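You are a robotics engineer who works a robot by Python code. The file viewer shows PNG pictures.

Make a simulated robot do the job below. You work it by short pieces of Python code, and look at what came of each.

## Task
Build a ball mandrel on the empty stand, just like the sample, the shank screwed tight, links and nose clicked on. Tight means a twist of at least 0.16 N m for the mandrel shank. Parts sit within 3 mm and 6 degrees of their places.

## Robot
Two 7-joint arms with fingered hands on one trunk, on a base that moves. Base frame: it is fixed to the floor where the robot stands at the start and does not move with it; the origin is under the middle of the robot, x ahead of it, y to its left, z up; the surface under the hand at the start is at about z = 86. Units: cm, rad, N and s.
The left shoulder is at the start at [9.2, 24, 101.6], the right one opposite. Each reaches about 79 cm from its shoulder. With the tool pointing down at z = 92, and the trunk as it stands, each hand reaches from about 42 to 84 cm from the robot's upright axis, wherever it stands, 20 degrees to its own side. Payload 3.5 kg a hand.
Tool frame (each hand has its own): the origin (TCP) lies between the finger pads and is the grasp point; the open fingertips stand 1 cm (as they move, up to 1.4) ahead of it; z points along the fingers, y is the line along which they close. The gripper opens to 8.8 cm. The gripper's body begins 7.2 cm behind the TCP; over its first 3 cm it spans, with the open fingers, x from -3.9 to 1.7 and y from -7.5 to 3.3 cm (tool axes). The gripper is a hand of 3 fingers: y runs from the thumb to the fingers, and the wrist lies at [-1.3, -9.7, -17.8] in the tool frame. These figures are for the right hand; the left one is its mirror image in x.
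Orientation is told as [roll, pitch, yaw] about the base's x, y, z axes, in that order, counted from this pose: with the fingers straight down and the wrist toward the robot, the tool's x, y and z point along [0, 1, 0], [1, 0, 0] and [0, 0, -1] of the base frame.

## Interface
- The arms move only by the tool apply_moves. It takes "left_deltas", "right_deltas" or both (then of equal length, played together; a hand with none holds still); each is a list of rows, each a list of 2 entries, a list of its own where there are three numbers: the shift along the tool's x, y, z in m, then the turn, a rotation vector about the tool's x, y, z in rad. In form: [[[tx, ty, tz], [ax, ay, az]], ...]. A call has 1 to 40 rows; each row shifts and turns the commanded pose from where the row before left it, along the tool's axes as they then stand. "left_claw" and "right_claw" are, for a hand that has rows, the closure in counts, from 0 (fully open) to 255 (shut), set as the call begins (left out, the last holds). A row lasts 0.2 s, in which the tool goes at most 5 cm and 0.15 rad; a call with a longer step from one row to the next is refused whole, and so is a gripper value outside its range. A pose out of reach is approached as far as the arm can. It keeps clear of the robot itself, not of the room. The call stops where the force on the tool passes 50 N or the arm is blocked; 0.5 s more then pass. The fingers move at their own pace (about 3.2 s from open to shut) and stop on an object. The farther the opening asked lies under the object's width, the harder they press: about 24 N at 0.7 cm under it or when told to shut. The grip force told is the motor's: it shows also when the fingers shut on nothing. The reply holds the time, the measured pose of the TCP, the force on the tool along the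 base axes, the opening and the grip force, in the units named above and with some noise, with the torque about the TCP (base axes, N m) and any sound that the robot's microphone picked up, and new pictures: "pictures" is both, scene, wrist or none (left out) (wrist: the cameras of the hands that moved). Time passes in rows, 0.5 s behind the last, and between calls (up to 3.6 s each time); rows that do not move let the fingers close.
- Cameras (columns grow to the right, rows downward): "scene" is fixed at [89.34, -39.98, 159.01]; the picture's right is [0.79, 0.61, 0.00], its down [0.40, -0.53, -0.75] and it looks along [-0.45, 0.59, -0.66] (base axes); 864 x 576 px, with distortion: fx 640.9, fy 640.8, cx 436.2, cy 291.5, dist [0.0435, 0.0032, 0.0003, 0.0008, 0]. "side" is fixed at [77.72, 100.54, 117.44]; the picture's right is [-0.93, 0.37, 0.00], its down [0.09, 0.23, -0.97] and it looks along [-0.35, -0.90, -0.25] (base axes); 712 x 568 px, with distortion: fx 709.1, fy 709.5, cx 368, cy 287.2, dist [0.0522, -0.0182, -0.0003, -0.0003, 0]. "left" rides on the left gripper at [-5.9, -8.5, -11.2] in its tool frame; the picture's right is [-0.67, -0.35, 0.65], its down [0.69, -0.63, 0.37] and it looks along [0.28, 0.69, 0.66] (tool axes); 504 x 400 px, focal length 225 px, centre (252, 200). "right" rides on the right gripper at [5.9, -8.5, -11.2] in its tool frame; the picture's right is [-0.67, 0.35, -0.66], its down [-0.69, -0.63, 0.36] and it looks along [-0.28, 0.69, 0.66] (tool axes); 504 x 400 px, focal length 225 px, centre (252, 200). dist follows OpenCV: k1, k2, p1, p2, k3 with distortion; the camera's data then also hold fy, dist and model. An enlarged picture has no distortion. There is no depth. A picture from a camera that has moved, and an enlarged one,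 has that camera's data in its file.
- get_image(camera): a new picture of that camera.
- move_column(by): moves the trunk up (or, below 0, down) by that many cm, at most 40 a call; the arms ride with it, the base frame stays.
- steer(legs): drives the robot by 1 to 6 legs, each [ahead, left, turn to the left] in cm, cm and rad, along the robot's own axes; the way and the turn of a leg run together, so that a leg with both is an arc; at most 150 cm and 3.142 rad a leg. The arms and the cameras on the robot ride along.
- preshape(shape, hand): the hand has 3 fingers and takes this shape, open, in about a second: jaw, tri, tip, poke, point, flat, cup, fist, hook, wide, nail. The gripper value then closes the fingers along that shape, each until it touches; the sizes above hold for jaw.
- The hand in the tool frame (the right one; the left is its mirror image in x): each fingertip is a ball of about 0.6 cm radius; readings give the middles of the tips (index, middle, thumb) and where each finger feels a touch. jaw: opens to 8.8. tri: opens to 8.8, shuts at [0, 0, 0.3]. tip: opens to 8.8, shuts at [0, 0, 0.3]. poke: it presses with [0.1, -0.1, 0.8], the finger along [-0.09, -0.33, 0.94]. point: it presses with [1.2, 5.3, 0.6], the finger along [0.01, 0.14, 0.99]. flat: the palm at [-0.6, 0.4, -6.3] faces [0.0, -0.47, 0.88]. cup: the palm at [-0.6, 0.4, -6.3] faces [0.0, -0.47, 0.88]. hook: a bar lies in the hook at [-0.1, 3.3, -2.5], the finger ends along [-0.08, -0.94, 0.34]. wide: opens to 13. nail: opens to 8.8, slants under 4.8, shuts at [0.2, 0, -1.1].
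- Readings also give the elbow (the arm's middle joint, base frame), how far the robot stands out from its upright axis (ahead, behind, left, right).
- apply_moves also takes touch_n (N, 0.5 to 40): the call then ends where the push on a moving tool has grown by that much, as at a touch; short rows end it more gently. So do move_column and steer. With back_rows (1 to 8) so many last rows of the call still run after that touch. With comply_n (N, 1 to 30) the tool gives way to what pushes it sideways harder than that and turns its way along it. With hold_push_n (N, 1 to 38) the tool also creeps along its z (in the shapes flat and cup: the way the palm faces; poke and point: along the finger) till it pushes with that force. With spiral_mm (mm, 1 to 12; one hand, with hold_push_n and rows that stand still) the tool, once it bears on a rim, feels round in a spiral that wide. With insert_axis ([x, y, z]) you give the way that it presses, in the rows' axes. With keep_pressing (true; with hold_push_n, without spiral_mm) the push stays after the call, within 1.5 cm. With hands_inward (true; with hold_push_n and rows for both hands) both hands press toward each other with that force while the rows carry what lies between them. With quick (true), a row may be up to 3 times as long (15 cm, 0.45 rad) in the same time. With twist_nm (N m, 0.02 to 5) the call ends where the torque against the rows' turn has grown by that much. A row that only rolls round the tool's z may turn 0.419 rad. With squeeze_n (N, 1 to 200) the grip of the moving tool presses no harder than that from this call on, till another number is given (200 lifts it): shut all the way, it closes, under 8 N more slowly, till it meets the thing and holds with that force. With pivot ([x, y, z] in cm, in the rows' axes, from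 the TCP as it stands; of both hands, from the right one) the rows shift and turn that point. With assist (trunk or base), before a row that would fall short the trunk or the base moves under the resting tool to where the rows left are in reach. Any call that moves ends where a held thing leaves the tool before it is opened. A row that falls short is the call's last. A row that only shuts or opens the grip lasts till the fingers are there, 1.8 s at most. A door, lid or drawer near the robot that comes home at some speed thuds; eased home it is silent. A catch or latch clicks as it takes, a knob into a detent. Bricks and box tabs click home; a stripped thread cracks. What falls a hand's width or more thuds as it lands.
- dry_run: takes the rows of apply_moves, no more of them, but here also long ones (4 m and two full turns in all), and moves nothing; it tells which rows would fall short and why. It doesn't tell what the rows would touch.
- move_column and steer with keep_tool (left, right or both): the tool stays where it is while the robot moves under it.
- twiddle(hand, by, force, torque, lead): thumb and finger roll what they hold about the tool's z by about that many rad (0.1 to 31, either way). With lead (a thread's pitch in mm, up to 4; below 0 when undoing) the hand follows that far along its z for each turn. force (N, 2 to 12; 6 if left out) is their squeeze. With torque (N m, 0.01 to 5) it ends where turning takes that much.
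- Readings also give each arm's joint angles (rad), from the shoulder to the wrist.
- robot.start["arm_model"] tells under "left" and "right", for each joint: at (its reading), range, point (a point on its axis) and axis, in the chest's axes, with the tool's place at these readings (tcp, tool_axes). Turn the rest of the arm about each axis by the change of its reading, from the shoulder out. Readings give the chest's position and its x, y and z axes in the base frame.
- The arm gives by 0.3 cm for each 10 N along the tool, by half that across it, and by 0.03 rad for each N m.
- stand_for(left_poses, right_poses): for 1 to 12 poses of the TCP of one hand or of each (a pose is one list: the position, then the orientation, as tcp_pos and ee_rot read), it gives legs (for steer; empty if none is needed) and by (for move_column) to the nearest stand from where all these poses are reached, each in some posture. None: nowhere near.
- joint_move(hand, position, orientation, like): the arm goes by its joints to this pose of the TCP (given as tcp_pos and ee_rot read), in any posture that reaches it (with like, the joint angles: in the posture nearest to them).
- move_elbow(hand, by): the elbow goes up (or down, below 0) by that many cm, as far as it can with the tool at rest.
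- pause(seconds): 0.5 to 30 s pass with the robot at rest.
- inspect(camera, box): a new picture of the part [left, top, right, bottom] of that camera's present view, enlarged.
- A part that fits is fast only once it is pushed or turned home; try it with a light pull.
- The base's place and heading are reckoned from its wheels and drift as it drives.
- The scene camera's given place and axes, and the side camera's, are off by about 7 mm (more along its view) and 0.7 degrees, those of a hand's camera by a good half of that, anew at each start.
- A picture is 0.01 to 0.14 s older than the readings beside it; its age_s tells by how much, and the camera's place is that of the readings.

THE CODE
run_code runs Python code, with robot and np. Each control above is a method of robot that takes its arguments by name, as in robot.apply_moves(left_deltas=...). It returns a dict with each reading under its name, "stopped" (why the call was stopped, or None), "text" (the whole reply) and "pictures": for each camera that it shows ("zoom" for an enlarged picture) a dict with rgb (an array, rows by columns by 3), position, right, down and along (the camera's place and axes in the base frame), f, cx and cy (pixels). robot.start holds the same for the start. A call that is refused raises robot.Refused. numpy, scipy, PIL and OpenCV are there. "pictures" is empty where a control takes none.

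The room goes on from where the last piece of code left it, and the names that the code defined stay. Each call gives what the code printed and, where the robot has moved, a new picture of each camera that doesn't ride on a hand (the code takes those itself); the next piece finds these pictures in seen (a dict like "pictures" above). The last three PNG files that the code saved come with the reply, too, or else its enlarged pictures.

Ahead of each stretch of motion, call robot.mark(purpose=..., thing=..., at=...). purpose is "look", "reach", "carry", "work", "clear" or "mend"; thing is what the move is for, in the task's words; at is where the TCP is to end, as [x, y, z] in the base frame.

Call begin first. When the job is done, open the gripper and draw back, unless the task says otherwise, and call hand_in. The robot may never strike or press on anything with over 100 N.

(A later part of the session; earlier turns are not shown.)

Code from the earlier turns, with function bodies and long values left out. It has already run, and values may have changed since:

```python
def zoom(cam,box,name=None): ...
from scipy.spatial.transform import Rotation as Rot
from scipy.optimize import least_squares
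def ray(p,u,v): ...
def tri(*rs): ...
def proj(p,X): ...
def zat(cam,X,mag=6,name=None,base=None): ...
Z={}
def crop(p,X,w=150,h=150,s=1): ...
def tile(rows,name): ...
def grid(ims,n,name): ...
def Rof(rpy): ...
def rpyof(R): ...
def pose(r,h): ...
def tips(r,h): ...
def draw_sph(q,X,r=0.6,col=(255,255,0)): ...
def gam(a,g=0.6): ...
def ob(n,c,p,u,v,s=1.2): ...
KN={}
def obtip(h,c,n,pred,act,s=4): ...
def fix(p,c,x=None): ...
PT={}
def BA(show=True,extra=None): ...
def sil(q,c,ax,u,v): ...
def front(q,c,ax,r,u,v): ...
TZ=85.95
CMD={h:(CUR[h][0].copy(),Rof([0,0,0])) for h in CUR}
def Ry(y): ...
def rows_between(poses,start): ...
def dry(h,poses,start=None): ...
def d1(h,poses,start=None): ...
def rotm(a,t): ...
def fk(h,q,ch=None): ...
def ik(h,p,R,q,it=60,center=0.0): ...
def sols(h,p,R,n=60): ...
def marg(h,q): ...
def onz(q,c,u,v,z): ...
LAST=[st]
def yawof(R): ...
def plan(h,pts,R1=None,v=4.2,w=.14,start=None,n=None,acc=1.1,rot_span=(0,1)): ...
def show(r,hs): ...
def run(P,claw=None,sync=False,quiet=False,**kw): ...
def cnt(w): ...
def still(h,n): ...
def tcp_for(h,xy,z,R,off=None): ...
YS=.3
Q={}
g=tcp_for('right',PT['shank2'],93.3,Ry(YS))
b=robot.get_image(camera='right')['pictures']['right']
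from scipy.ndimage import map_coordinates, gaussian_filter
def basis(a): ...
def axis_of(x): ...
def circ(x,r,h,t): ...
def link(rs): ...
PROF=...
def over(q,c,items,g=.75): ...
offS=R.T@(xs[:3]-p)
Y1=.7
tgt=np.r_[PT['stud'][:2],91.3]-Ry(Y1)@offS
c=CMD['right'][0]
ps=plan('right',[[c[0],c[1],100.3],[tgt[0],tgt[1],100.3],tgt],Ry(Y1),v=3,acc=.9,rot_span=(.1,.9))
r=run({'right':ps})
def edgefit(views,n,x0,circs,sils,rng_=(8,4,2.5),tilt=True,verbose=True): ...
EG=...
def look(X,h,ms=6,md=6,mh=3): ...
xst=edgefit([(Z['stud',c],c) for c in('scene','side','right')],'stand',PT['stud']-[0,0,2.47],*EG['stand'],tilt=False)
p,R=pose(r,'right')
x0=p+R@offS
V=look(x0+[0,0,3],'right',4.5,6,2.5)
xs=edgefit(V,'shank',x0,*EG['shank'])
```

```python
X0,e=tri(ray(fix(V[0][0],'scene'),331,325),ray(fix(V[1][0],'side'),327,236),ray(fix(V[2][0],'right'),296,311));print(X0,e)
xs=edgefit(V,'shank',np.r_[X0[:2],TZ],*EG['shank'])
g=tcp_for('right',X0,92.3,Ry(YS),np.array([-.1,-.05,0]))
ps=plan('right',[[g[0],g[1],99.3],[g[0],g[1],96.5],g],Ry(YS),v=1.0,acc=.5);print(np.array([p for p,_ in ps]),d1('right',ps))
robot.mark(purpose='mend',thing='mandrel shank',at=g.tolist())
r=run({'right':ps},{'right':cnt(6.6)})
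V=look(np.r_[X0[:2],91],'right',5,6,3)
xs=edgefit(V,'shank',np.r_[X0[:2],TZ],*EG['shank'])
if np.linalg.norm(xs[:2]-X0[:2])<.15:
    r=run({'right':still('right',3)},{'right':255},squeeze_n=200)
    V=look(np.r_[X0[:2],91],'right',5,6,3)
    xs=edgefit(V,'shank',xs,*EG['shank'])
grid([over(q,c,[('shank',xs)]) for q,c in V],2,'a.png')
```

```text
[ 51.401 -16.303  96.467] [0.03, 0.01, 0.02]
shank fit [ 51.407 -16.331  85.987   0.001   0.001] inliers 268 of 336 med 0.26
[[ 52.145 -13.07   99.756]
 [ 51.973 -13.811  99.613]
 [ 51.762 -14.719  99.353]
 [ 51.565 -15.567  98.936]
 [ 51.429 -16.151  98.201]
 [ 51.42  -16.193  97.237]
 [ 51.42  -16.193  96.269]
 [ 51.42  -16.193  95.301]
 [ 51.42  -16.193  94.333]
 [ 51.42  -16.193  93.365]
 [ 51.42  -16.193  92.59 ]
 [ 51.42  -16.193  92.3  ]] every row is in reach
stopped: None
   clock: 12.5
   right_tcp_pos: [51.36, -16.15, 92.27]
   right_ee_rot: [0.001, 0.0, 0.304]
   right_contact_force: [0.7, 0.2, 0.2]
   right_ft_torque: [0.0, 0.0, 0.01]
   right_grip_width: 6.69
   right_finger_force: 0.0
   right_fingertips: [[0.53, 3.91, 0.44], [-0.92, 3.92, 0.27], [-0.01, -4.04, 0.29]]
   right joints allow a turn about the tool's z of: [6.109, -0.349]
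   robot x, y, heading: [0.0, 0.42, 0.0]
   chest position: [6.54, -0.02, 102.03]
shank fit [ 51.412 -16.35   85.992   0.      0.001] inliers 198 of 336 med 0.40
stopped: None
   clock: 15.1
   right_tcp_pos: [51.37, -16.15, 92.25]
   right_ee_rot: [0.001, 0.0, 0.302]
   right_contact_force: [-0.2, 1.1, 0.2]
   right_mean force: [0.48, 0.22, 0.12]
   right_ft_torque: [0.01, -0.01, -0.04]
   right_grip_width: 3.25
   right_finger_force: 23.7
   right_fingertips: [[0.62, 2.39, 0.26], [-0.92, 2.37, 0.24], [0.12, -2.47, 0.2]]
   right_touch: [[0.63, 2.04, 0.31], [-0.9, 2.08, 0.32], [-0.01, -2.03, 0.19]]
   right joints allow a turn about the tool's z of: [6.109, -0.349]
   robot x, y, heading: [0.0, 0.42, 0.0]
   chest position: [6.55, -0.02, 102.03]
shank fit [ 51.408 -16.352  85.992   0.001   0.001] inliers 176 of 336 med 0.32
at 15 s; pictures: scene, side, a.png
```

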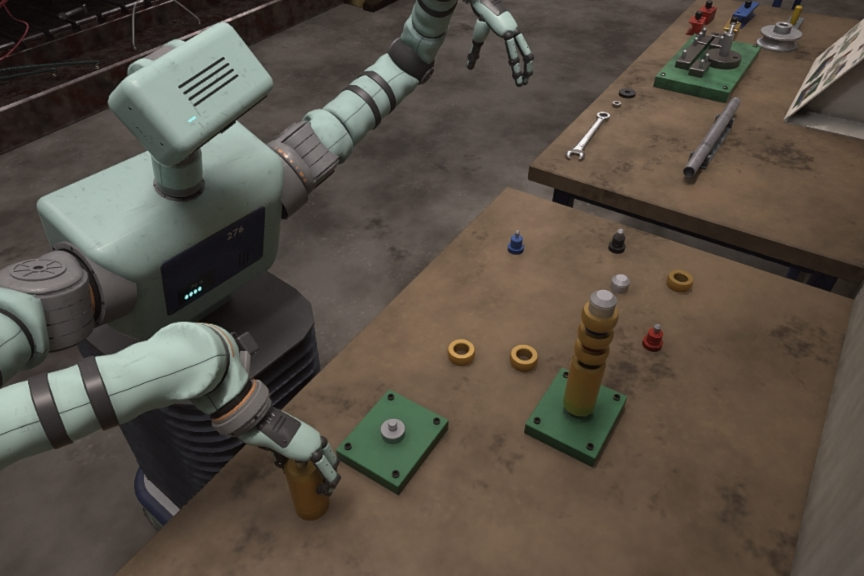

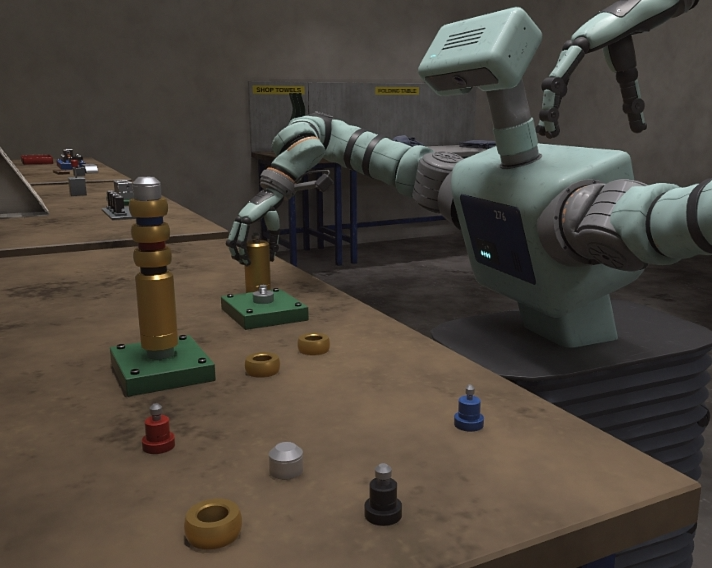

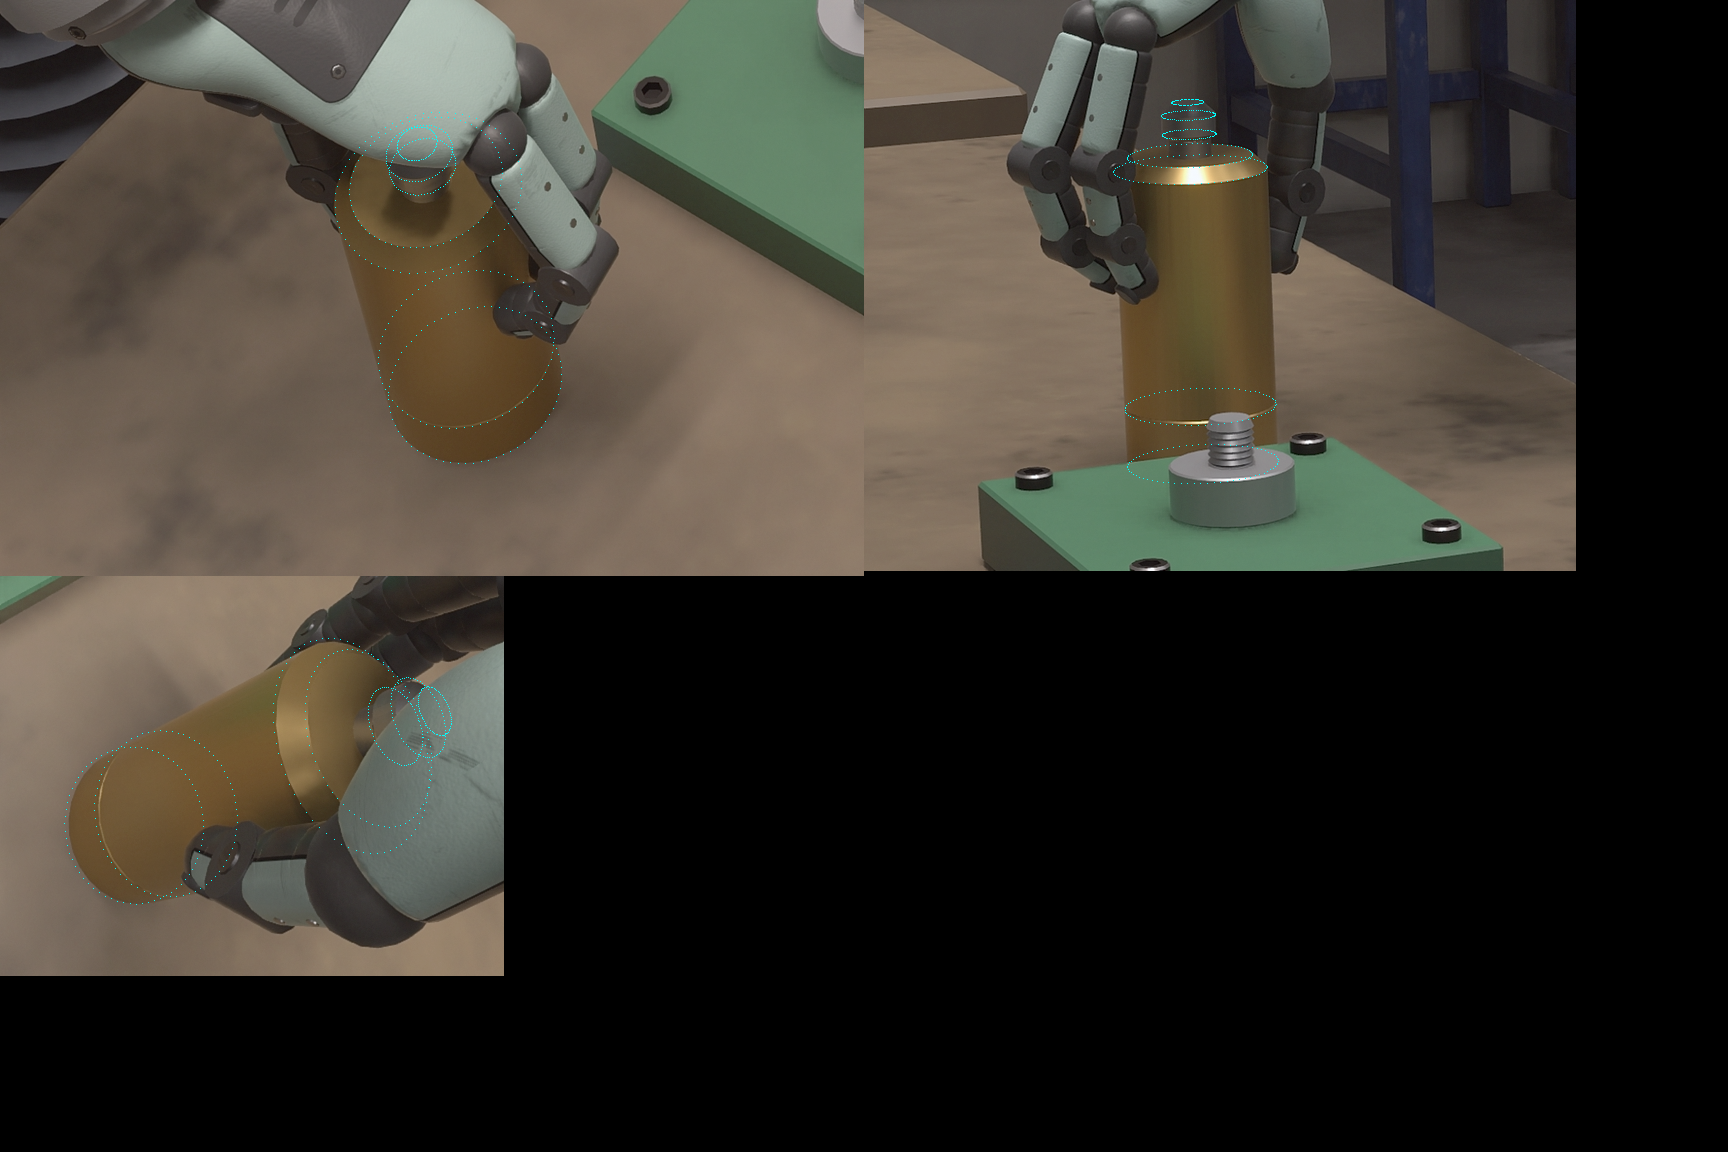

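```python
p,R=pose(LAST[-1],'right');offS=R.T@(xs[:3]-p);print(offS)
tgt=np.r_[PT['stud'][:2],91.3]-Ry(Y1)@offS
robot.mark(purpose='carry',thing='mandrel shank',at=(tgt-[0,0,1.1]).tolist())
c,Rc=CMD['right']
r=run({'right':[(c+[0,0,d],Rc) for d in(.15,.45,.85,1.3)]})
p,R=pose(r,'right');x0=p+R@offS
V=look(x0+[0,0,4.5],'right',5,6,3)
xs=edgefit(V,'shank',x0,*EG['shank'],rng_=(14,8,4,2.5));print(x0)
grid([over(q,c,[('shank',xs)]) for q,c in V],2,'a.png')
```

```text
[-0.211 -0.024  6.257]
stopped: None
   clock: 16.3
   right_tcp_pos: [51.32, -16.18, 93.61]
   right_ee_rot: [0.002, 0.0, 0.304]
   right_contact_force: [0.4, 0.5, -9.0]
   right_ft_torque: [0.01, 0.04, 0.0]
   right_grip_width: 3.18
   right_finger_force: 23.9
   right_fingertips: [[0.73, 2.35, 0.34], [-0.97, 2.49, 0.3], [0.03, -2.37, 0.23]]
   right_touch: [[0.64, 1.92, 0.33], [-0.84, 2.15, 0.28], [-0.14, -2.04, 0.22]]
   right joints allow a turn about the tool's z of: [6.109, -0.349]
   robot x, y, heading: [0.0, 0.42, 0.0]
   chest position: [6.7, 0.07, 102.07]
shank fit [ 51.362 -16.218  87.254   0.013  -0.028] inliers 214 of 336 med 0.24
[ 51.356 -16.376  87.352]
at 16 s; pictures: scene, side, a.png
```

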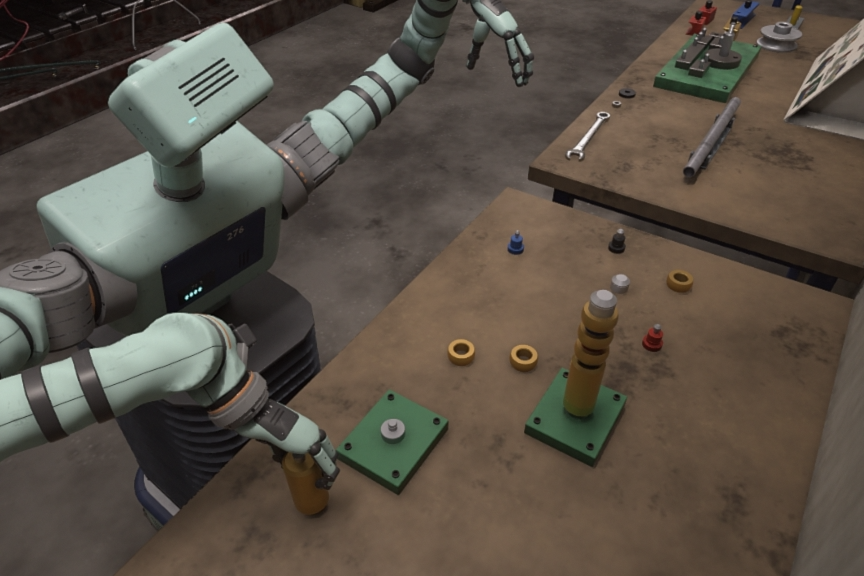

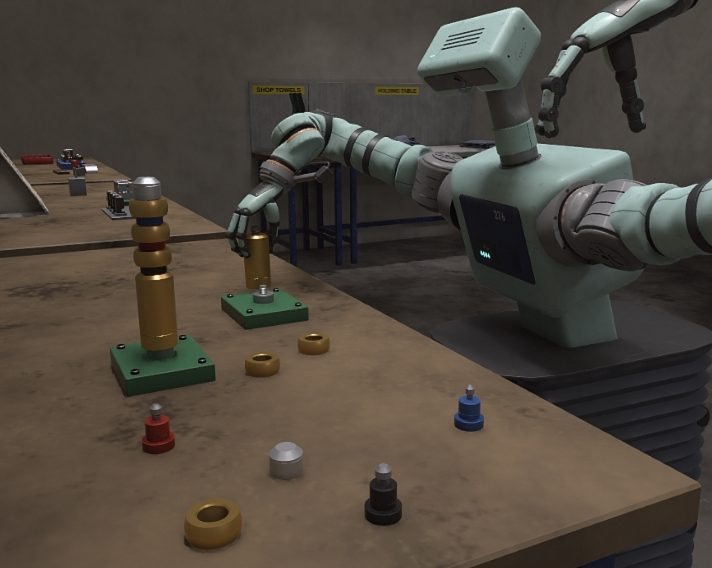

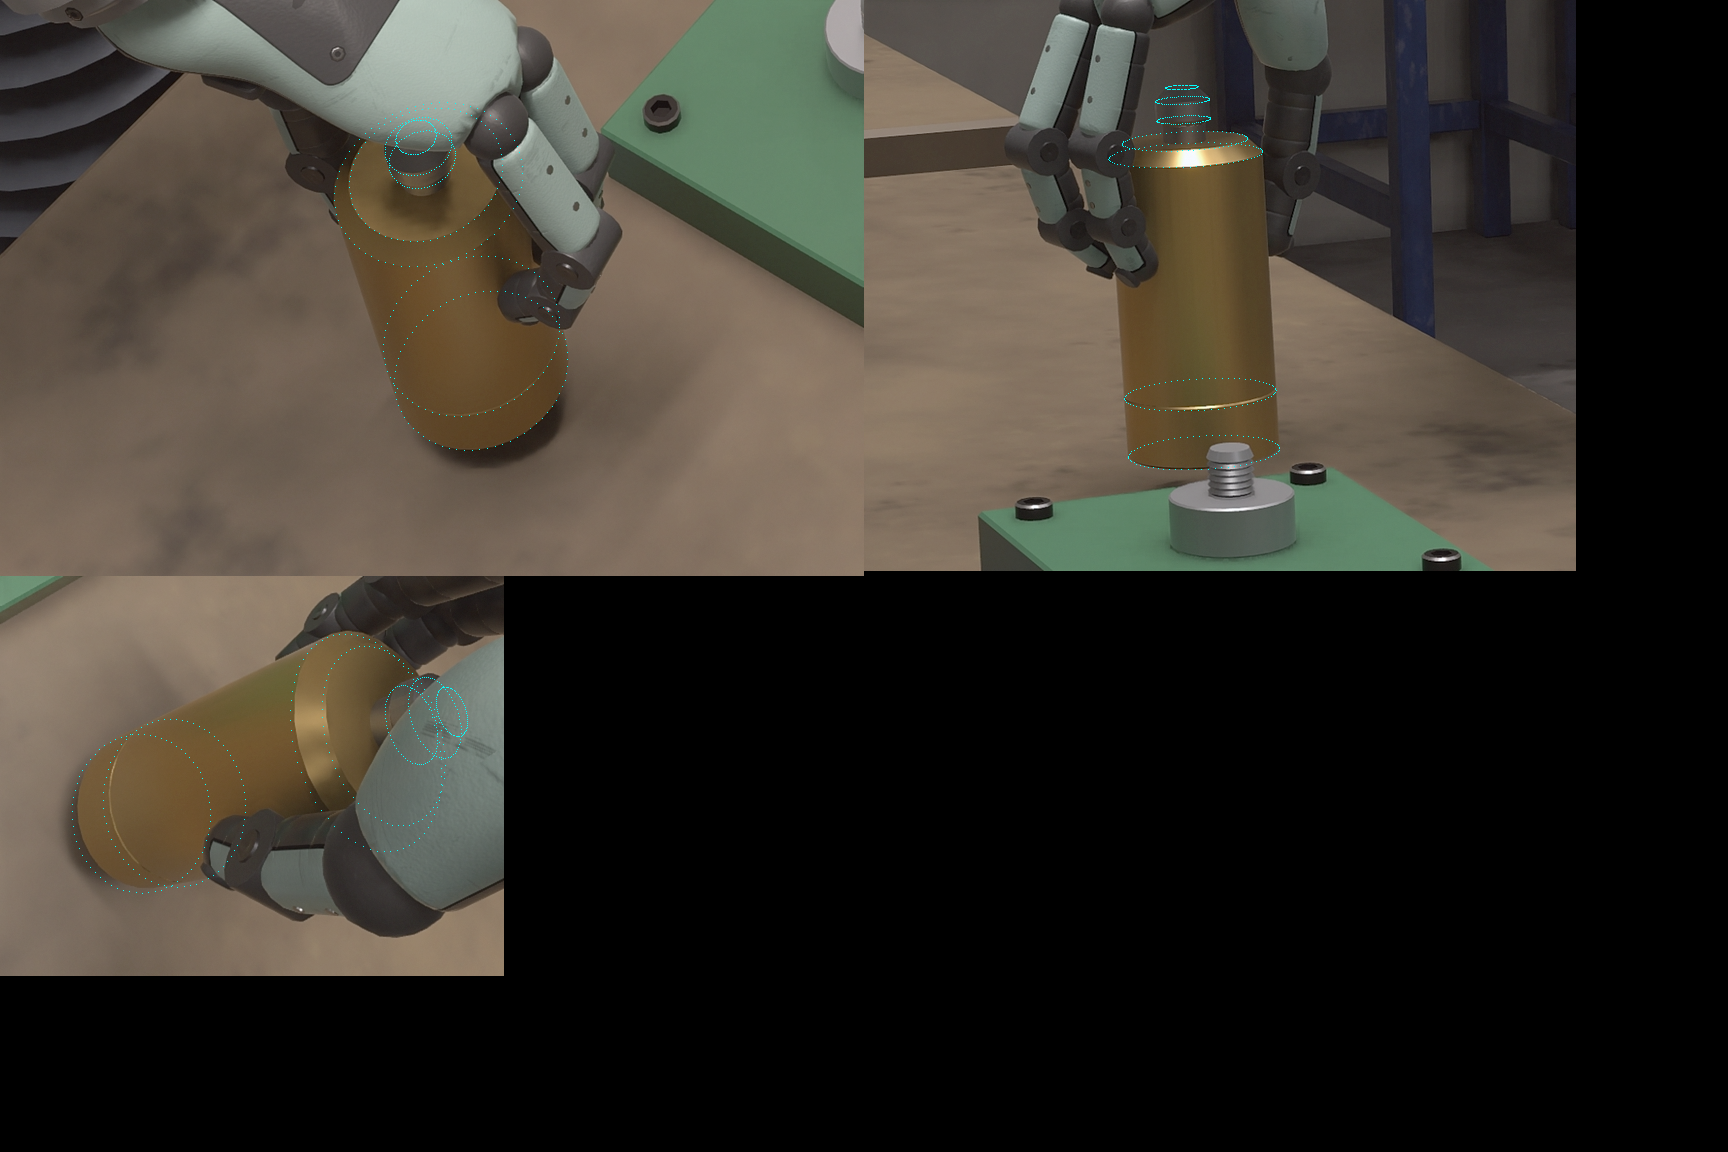

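```python
def held(h,x,r=None):
    p,R=pose(r or LAST[-1],h);return R.T@(x[:3]-p),R.T@axis_of(x)
def place_pose(off,a,X,yaw,k=1.0):
    R=Ry(yaw);aw=R@a;rv=np.cross(aw,[0,0,1]);R=Rot.from_rotvec(k*rv).as_matrix()@R
    return np.array(X,float)-R@off,R
AX=np.array([53.6,-3.34])
offS,aS=held('right',xs)
tgt,Rt=place_pose(offS,aS,[*AX,91.3],.62)
c=CMD['right'][0]
ps=plan('right',[[c[0],c[1],98.9],[tgt[0],tgt[1],98.9],tgt],Rt,v=2.2,acc=.55,rot_span=(.1,.9));print(len(ps),d1('right',ps))
r=run({'right':ps})
def pred(h,off,a,r=None):
    p,R=pose(r or LAST[-1],h);aw=R@a;return np.r_[p+R@off,aw[:2]/aw[2]]
x0=pred('right',offS,aS)
V=look(x0[:3]+[0,0,3.5],'right',4.5,6,2.5)
xs=edgefit(V[:2],'shank',x0,*EG['shank'],rng_=(14,8,4,2.5));print(x0)
xst=edgefit([(Z['stud',c],c) for c in('scene','side')],'stand',xst,*EG['stand'],tilt=False)
grid([over(q,c,[('shank',xs),('stand',xst)]) for q,c in V],2,'a.png')
```

```text
12 every row is in reach
stopped: None
   clock: 19.2
   right_tcp_pos: [53.34, -3.15, 97.59]
   right_ee_rot: [-0.03, 0.0, 0.615]
   right_contact_force: [-0.2, 0.4, -8.7]
   right_ft_torque: [0.05, 0.0, -0.01]
   right_grip_width: 3.04
   right_finger_force: 24.2
   right_fingertips: [[0.63, 2.3, 0.3], [-0.91, 2.34, 0.28], [0.2, -2.41, 0.35]]
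   right_touch: [[0.52, 1.96, 0.31], [-0.93, 2.02, 0.32], [0.11, -2.12, 0.27]]
   right joints allow a turn about the tool's z of: [5.76, -0.175]
   robot x, y, heading: [0.0, 0.42, 0.0]
   chest position: [6.68, 0.1, 102.08]
shank fit [53.29  -3.057 91.298  0.008 -0.019] inliers 189 of 224 med 0.24
[53.509 -3.34  91.239  0.002  0.003]
stand fit [53.587 -3.381 88.171  0.     0.   ] inliers 134 of 176 med 0.56
at 19 s; pictures: scene, side, a.png
```

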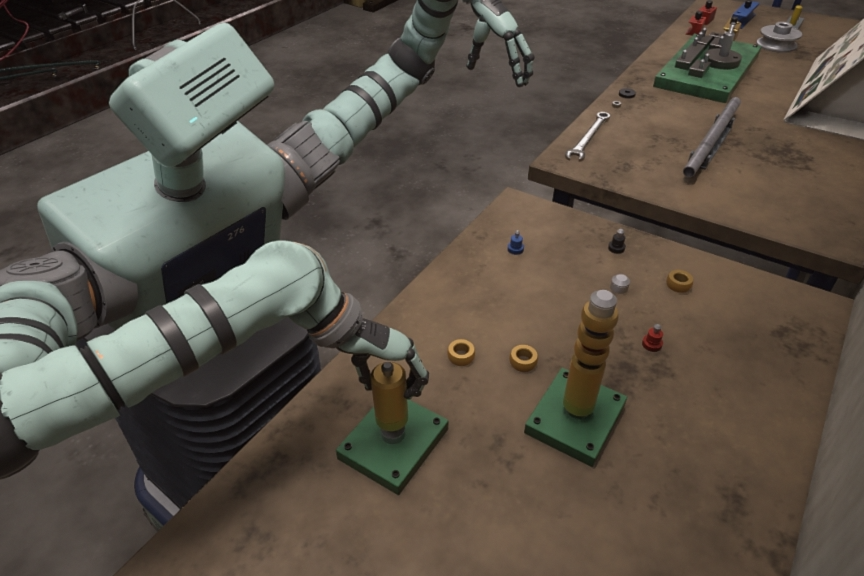

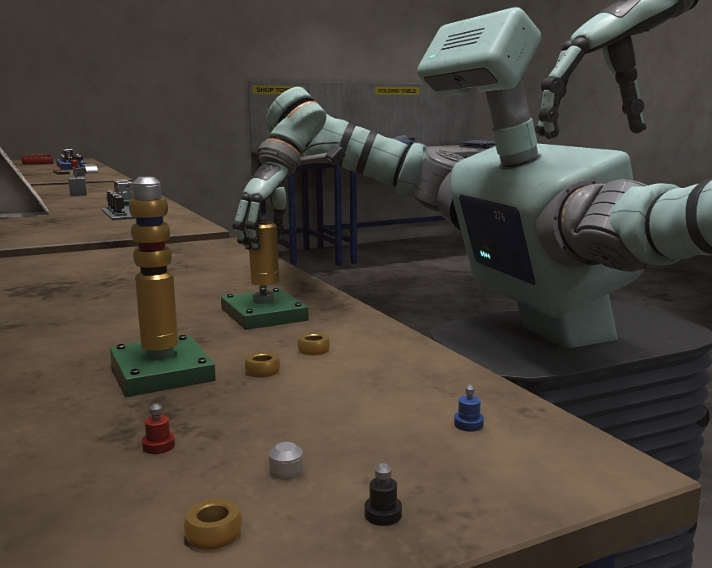

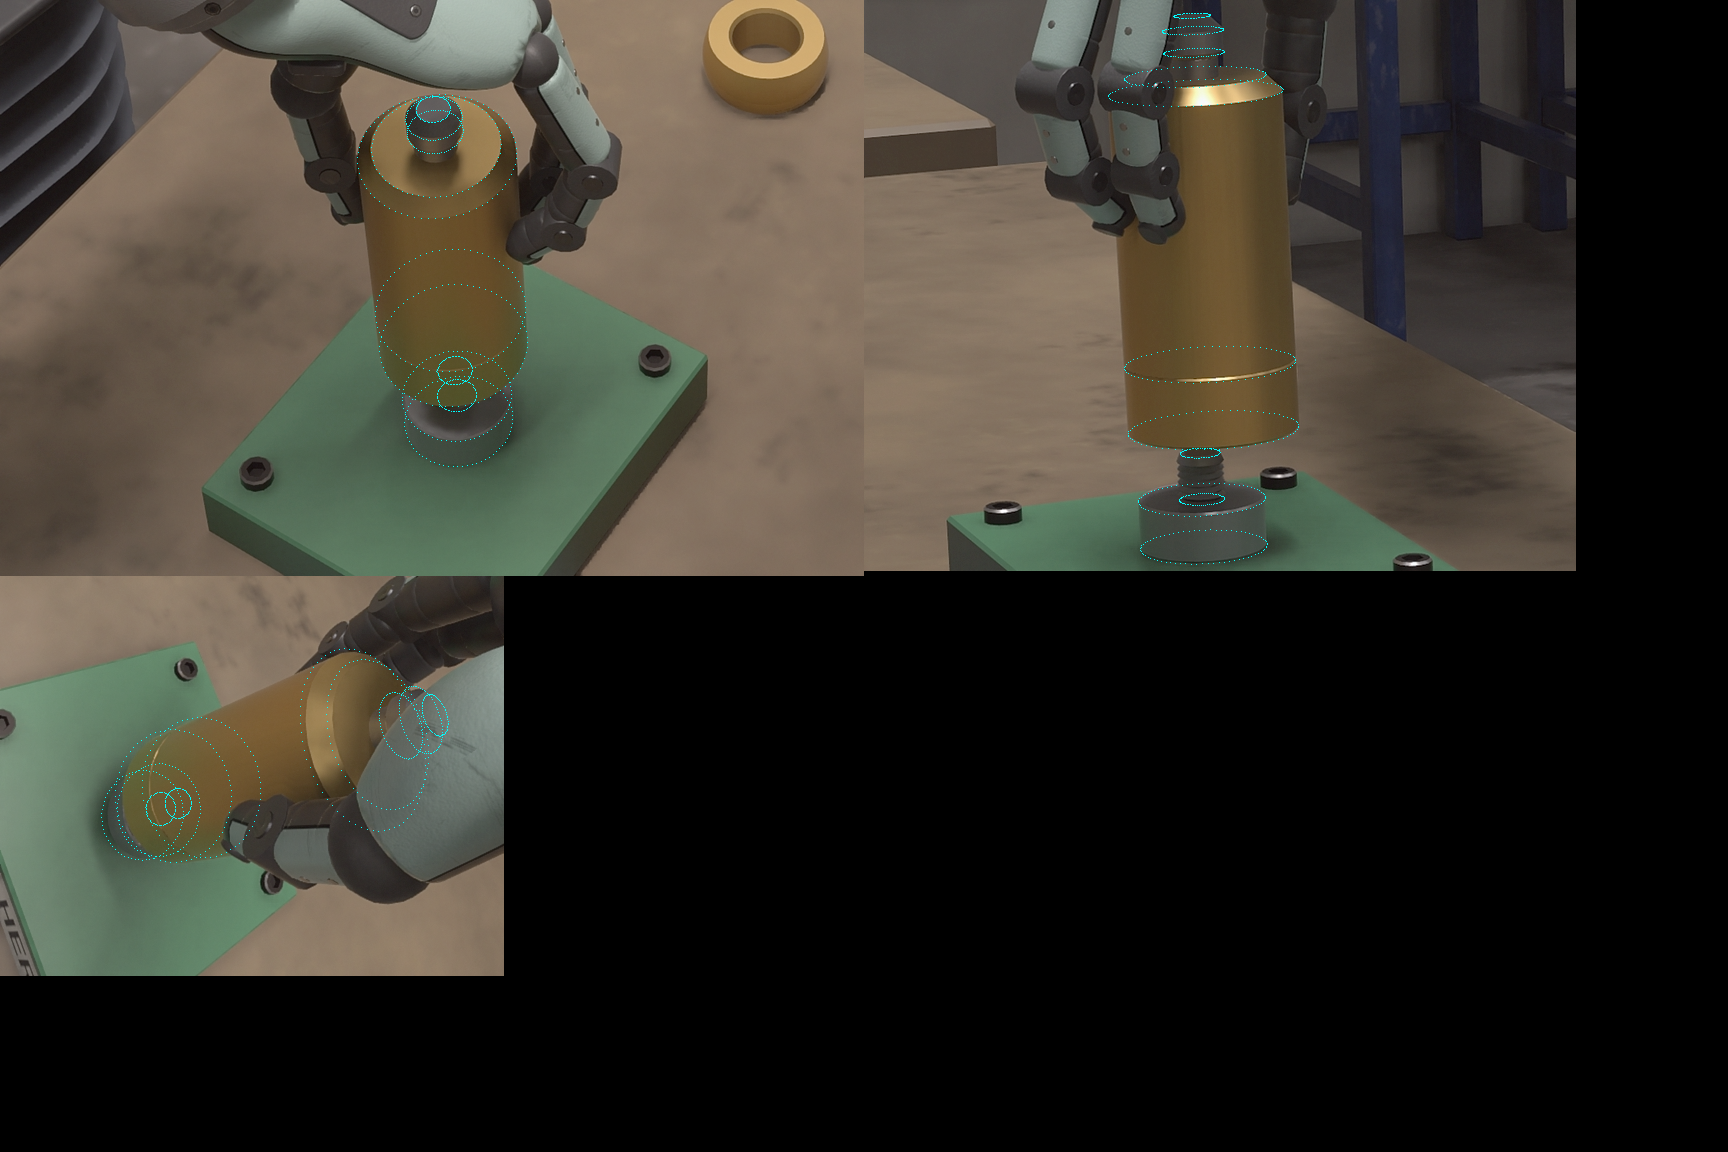

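```python
for rr in(1.56,1.58,1.6,1.62):
    xt=edgefit([(Z['stud',c],c) for c in('scene','side')],'stand',xst,[(rr,1.25,'all')],[(1.6,.1,1.1)],tilt=False)
xt=edgefit([(Z['stud',c],c) for c in('scene','side')],'stand',xst,[(1.58,1.25,'all')],[(1.6,.1,1.1)],tilt=False)
AX=(xt[:2]*2+PT['stud'][:2])/3;print(AX)
def correct(h,x,X,k=1.0):
    """commanded pose that takes the held thing (pose x) to bottom point X, upright"""
    c,Rc=CMD[h];D=Rot.from_rotvec(k*np.cross(axis_of(x),[0,0,1])).as_matrix()
    return np.array(X,float)+D@(c-x[:3]),D@Rc
tgt,Rt=correct('right',xs,[*AX,90.9],.7)
r=run({'right':plan('right',[tgt],Rt,n=3)})
x0=np.r_[AX,90.9,0,0]
V=look(x0[:3]+[0,0,3.5],'right',4.5,6,2.5)
xs=edgefit(V[:2],'shank',x0,*EG['shank'],rng_=(14,8,4,2.5))
grid([over(q,c,[('shank',xs),('stand',xst)]) for q,c in V[:2]],2,'a.png')
```

```text
stand fit [53.584 -3.323 88.185 -0.     0.   ] inliers 101 of 128 med 0.40
stand fit [53.589 -3.354 88.178  0.     0.   ] inliers 108 of 128 med 0.47
stand fit [53.579 -3.372 88.181  0.     0.   ] inliers 105 of 128 med 0.47
stand fit [53.568 -3.391 88.181 -0.     0.   ] inliers 93 of 128 med 0.48
stand fit [53.589 -3.354 88.178  0.     0.   ] inliers 108 of 128 med 0.47
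[53.585 -3.334]
stopped: None
   clock: 20.1
   right_tcp_pos: [53.69, -3.35, 97.21]
   right_ee_rot: [-0.044, 0.002, 0.615]
   right_contact_force: [-0.5, -0.6, -8.5]
   right_ft_torque: [0.04, 0.07, 0.04]
   right_grip_width: 3.06
   right_finger_force: 24.3
   right_fingertips: [[0.45, 2.25, 0.36], [-0.91, 2.34, 0.28], [0.01, -2.46, 0.29]]
   right_touch: [[0.46, 2.02, 0.32], [-0.86, 2.1, 0.22], [0.01, -2.15, 0.3]]
   right joints allow a turn about the tool's z of: [5.76, -0.175]
   robot x, y, heading: [0.0, 0.42, 0.0]
   chest position: [6.7, 0.1, 102.08]
shank fit [53.685 -3.444 90.839  0.004 -0.007] inliers 194 of 224 med 0.24
at 20 s; pictures: scene, side, a.png
```

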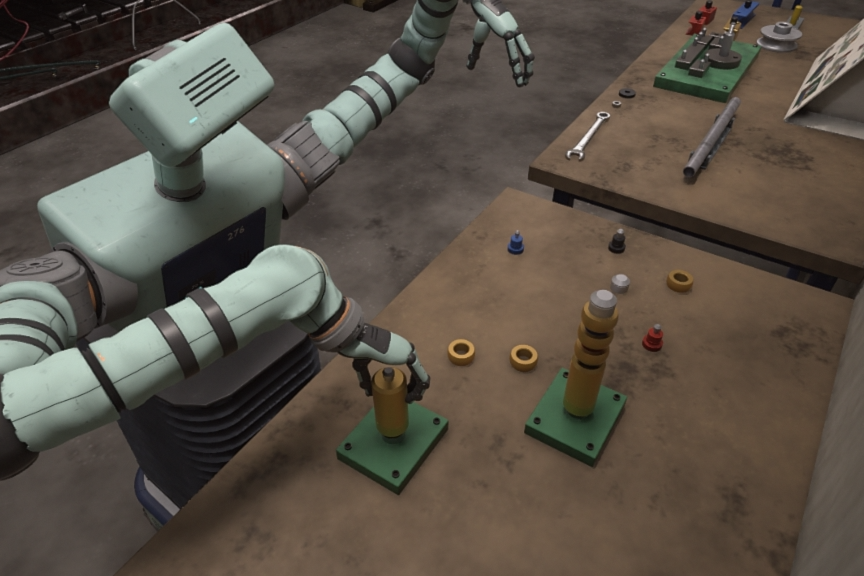

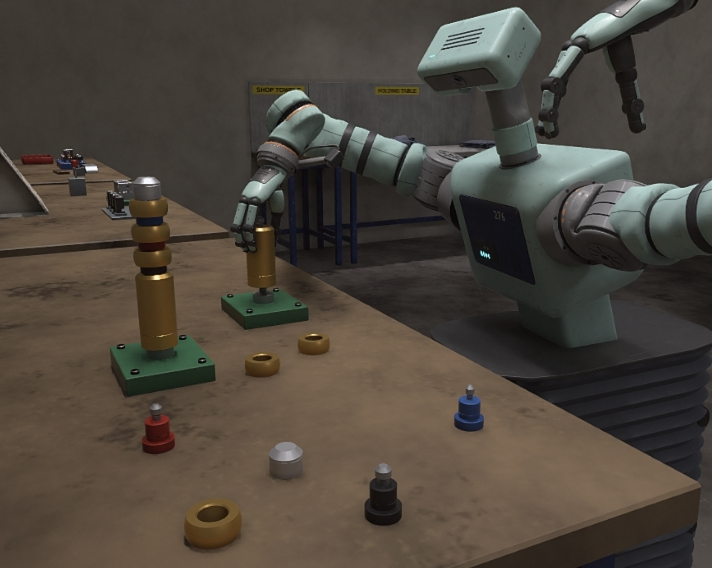

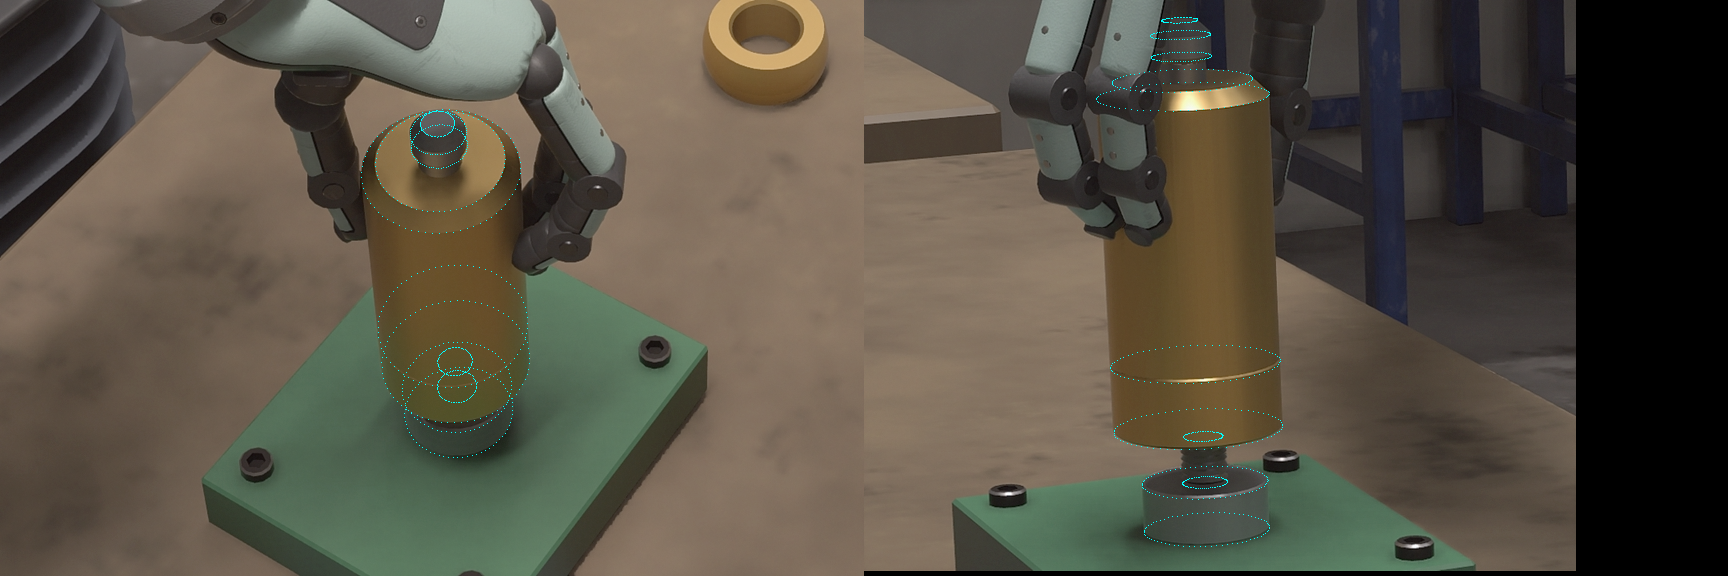

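```python
tgt,Rt=correct('right',xs,[*AX,90.75],.5)
ps=[(tgt-[0,0,d],Rt) for d in np.arange(0,1.45,.12)]
r=run({'right':ps},touch_n=7)
p,R=pose(r,'right')
x0=np.r_[AX,p[2]-6.35,0,0]
V=look(x0[:3]+[0,0,3.5],None,4.5,6,2.5)
xs=edgefit(V[:2],'shank',x0,*EG['shank'],rng_=(14,8,4,2.5))
grid([over(q,c,[('shank',xs)]) for q,c in V[:2]],2,'a.png')
```

```text
stopped: stopped in row 12 (right hand): the force on the tool changed by as much as was asked; the commanded pose now lies on the row's line, as far along as the tool got
   clock: 22.9
   right_tcp_pos: [53.56, -3.23, 96.36]
   right_ee_rot: [-0.044, 0.002, 0.615]
   right_contact_force: [0.4, 1.4, -7.2]
   right_ft_torque: [0.04, 0.01, -0.04]
   right_grip_width: 3.07
   right_finger_force: 23.7
   right_fingertips: [[0.45, 2.25, 0.36], [-0.91, 2.34, 0.28], [0.01, -2.46, 0.29]]
   right_touch: [[0.43, 2.04, 0.35], [-0.77, 2.12, 0.2], [-0.12, -2.17, 0.27]]
   right joints allow a turn about the tool's z of: [5.934, -0.175]
   robot x, y, heading: [0.0, 0.42, 0.0]
   chest position: [6.67, 0.13, 102.08]
   stopped in row 12 (right hand): the force on the tool changed by as much as was asked; the commanded pose now lies on the row's line, as far along as the tool got
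shank fit [53.593 -3.34  90.03   0.     0.001] inliers 193 of 224 med 0.25
at 23 s; pictures: scene, side, a.png
```

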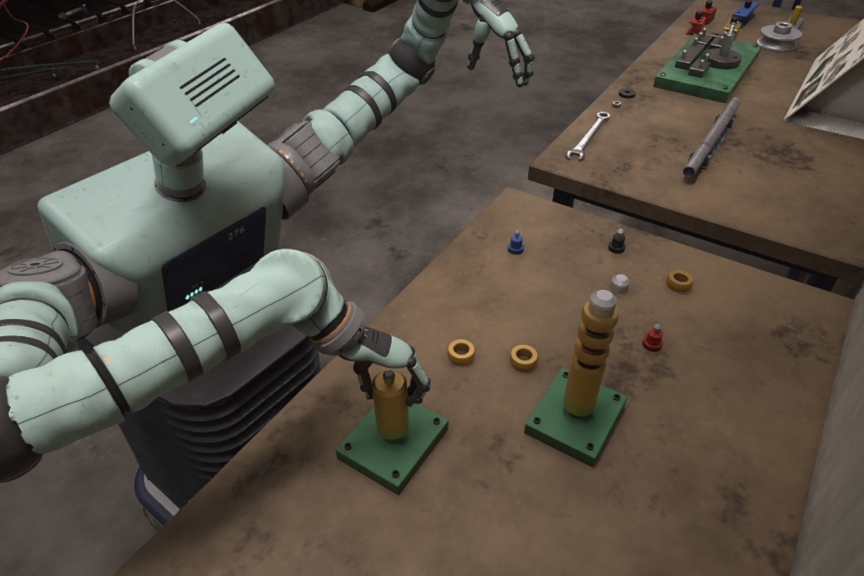

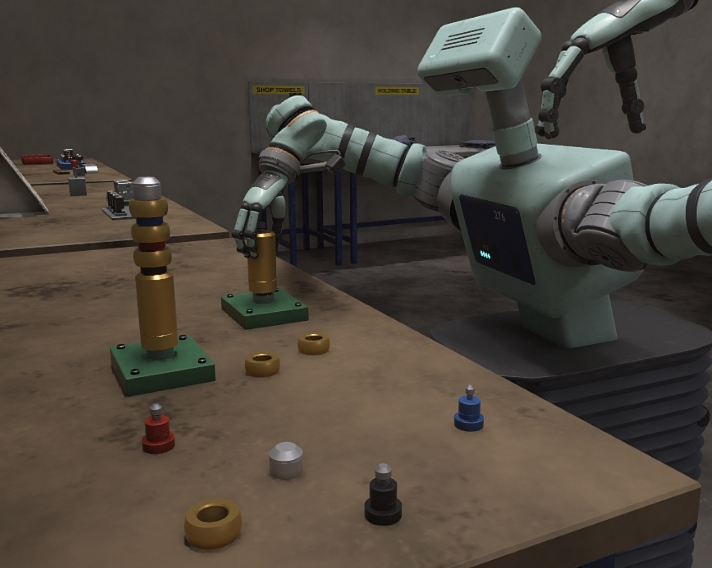

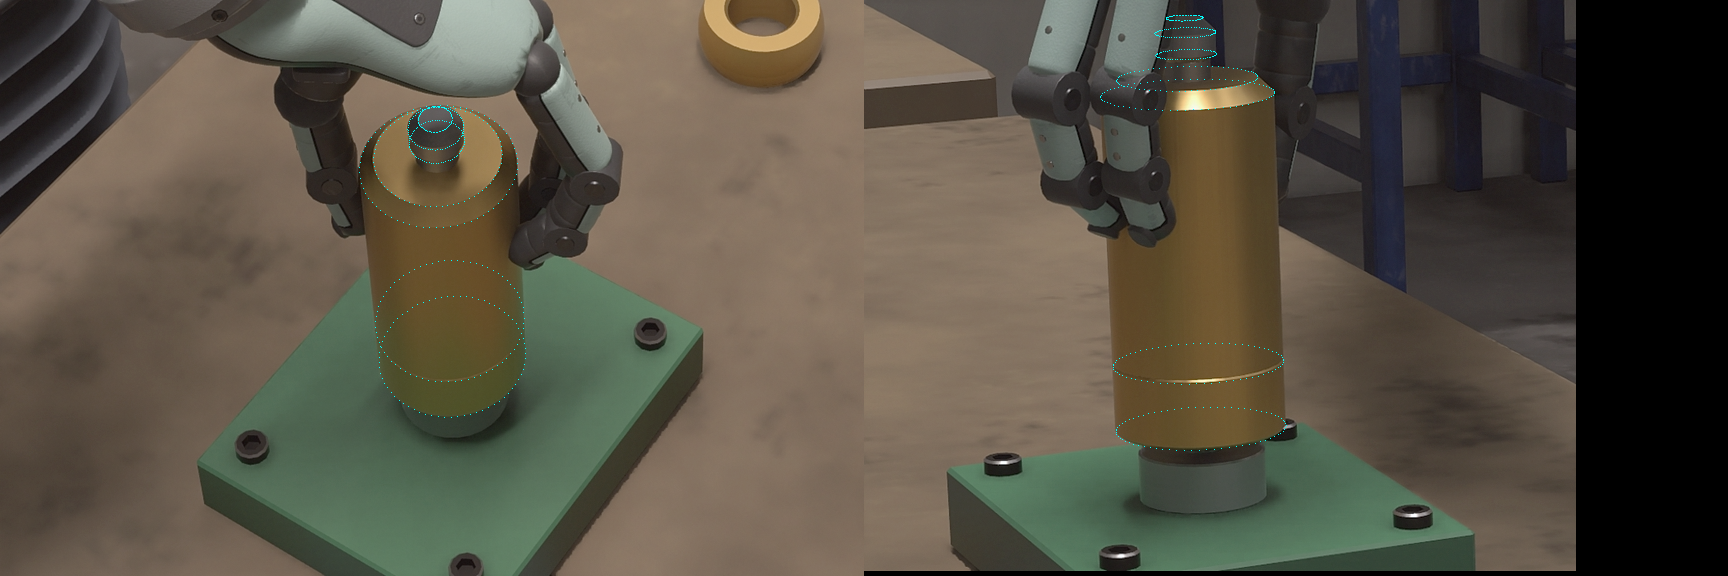

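```python
AX=xs[:2].copy()
def Rz(a): return Rot.from_rotvec([0,0,a]).as_matrix()
def turn_poses(h,ang,dz,step=.148,dz0=0):
    c,Rc=CMD[h];n=int(np.ceil(abs(ang)/step));A=np.r_[AX,0];out=[]
    for i in range(1,n+1):
        D=Rz(ang*i/n);out.append((A+D@(c-A)+[0,0,dz*i/n+dz0*min(1,i/2)],D@Rc))
    return out
ps=turn_poses('right',-3.1,-.11,dz0=-.15);print(d1('right',ps))
robot.mark(purpose='work',thing='mandrel shank',at=ps[-1][0].tolist())
r=run({'right':ps},twist_nm=.2)
print(r['right_joint angles'],CMD['right'][0])
def shank_now(z=None):
    global V
    x0=np.r_[AX,xs[2] if z is None else z,0,0]
    V=look(x0[:3]+[0,0,3.5],None,4.5,6,2.5)
    x=edgefit(V[:2],'shank',x0,*EG['shank'],rng_=(10,6,4,2.5))
    grid([over(q,c,[('shank',x)]) for q,c in V[:2]],2,'a.png');return x
xs=shank_now(xs[2]-.1)
```

```text
every row is in reach
stopped: None
   clock: 27.8
   right_tcp_pos: [53.84, -3.45, 96.2]
   right_ee_rot: [-0.034, 0.009, -2.483]
   right_contact_force: [2.5, -4.7, -3.1]
   right_ft_torque: [-0.04, 0.04, 0.05]
   right_grip_width: 3.11
   right_finger_force: 23.8
   right_fingertips: [[0.62, 2.32, 0.3], [-0.91, 2.29, 0.28], [0.2, -2.5, 0.27]]
   right_touch: [[0.45, 2.02, 0.31], [-0.91, 1.99, 0.25], [0.1, -2.03, 0.32]]
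   right joints allow a turn about the tool's z of: [2.618, -3.316]
   robot x, y, heading: [-0.01, 0.42, 0.0]
   chest position: [6.73, 0.13, 102.15]
[2.419, 0.358, -2.07, 0.88, -1.766, 2.761, -1.086] [53.63  -3.448 96.1  ]
shank fit [53.593 -3.336 89.942 -0.     0.001] inliers 193 of 224 med 0.25
at 28 s; pictures: scene, side, a.png
```

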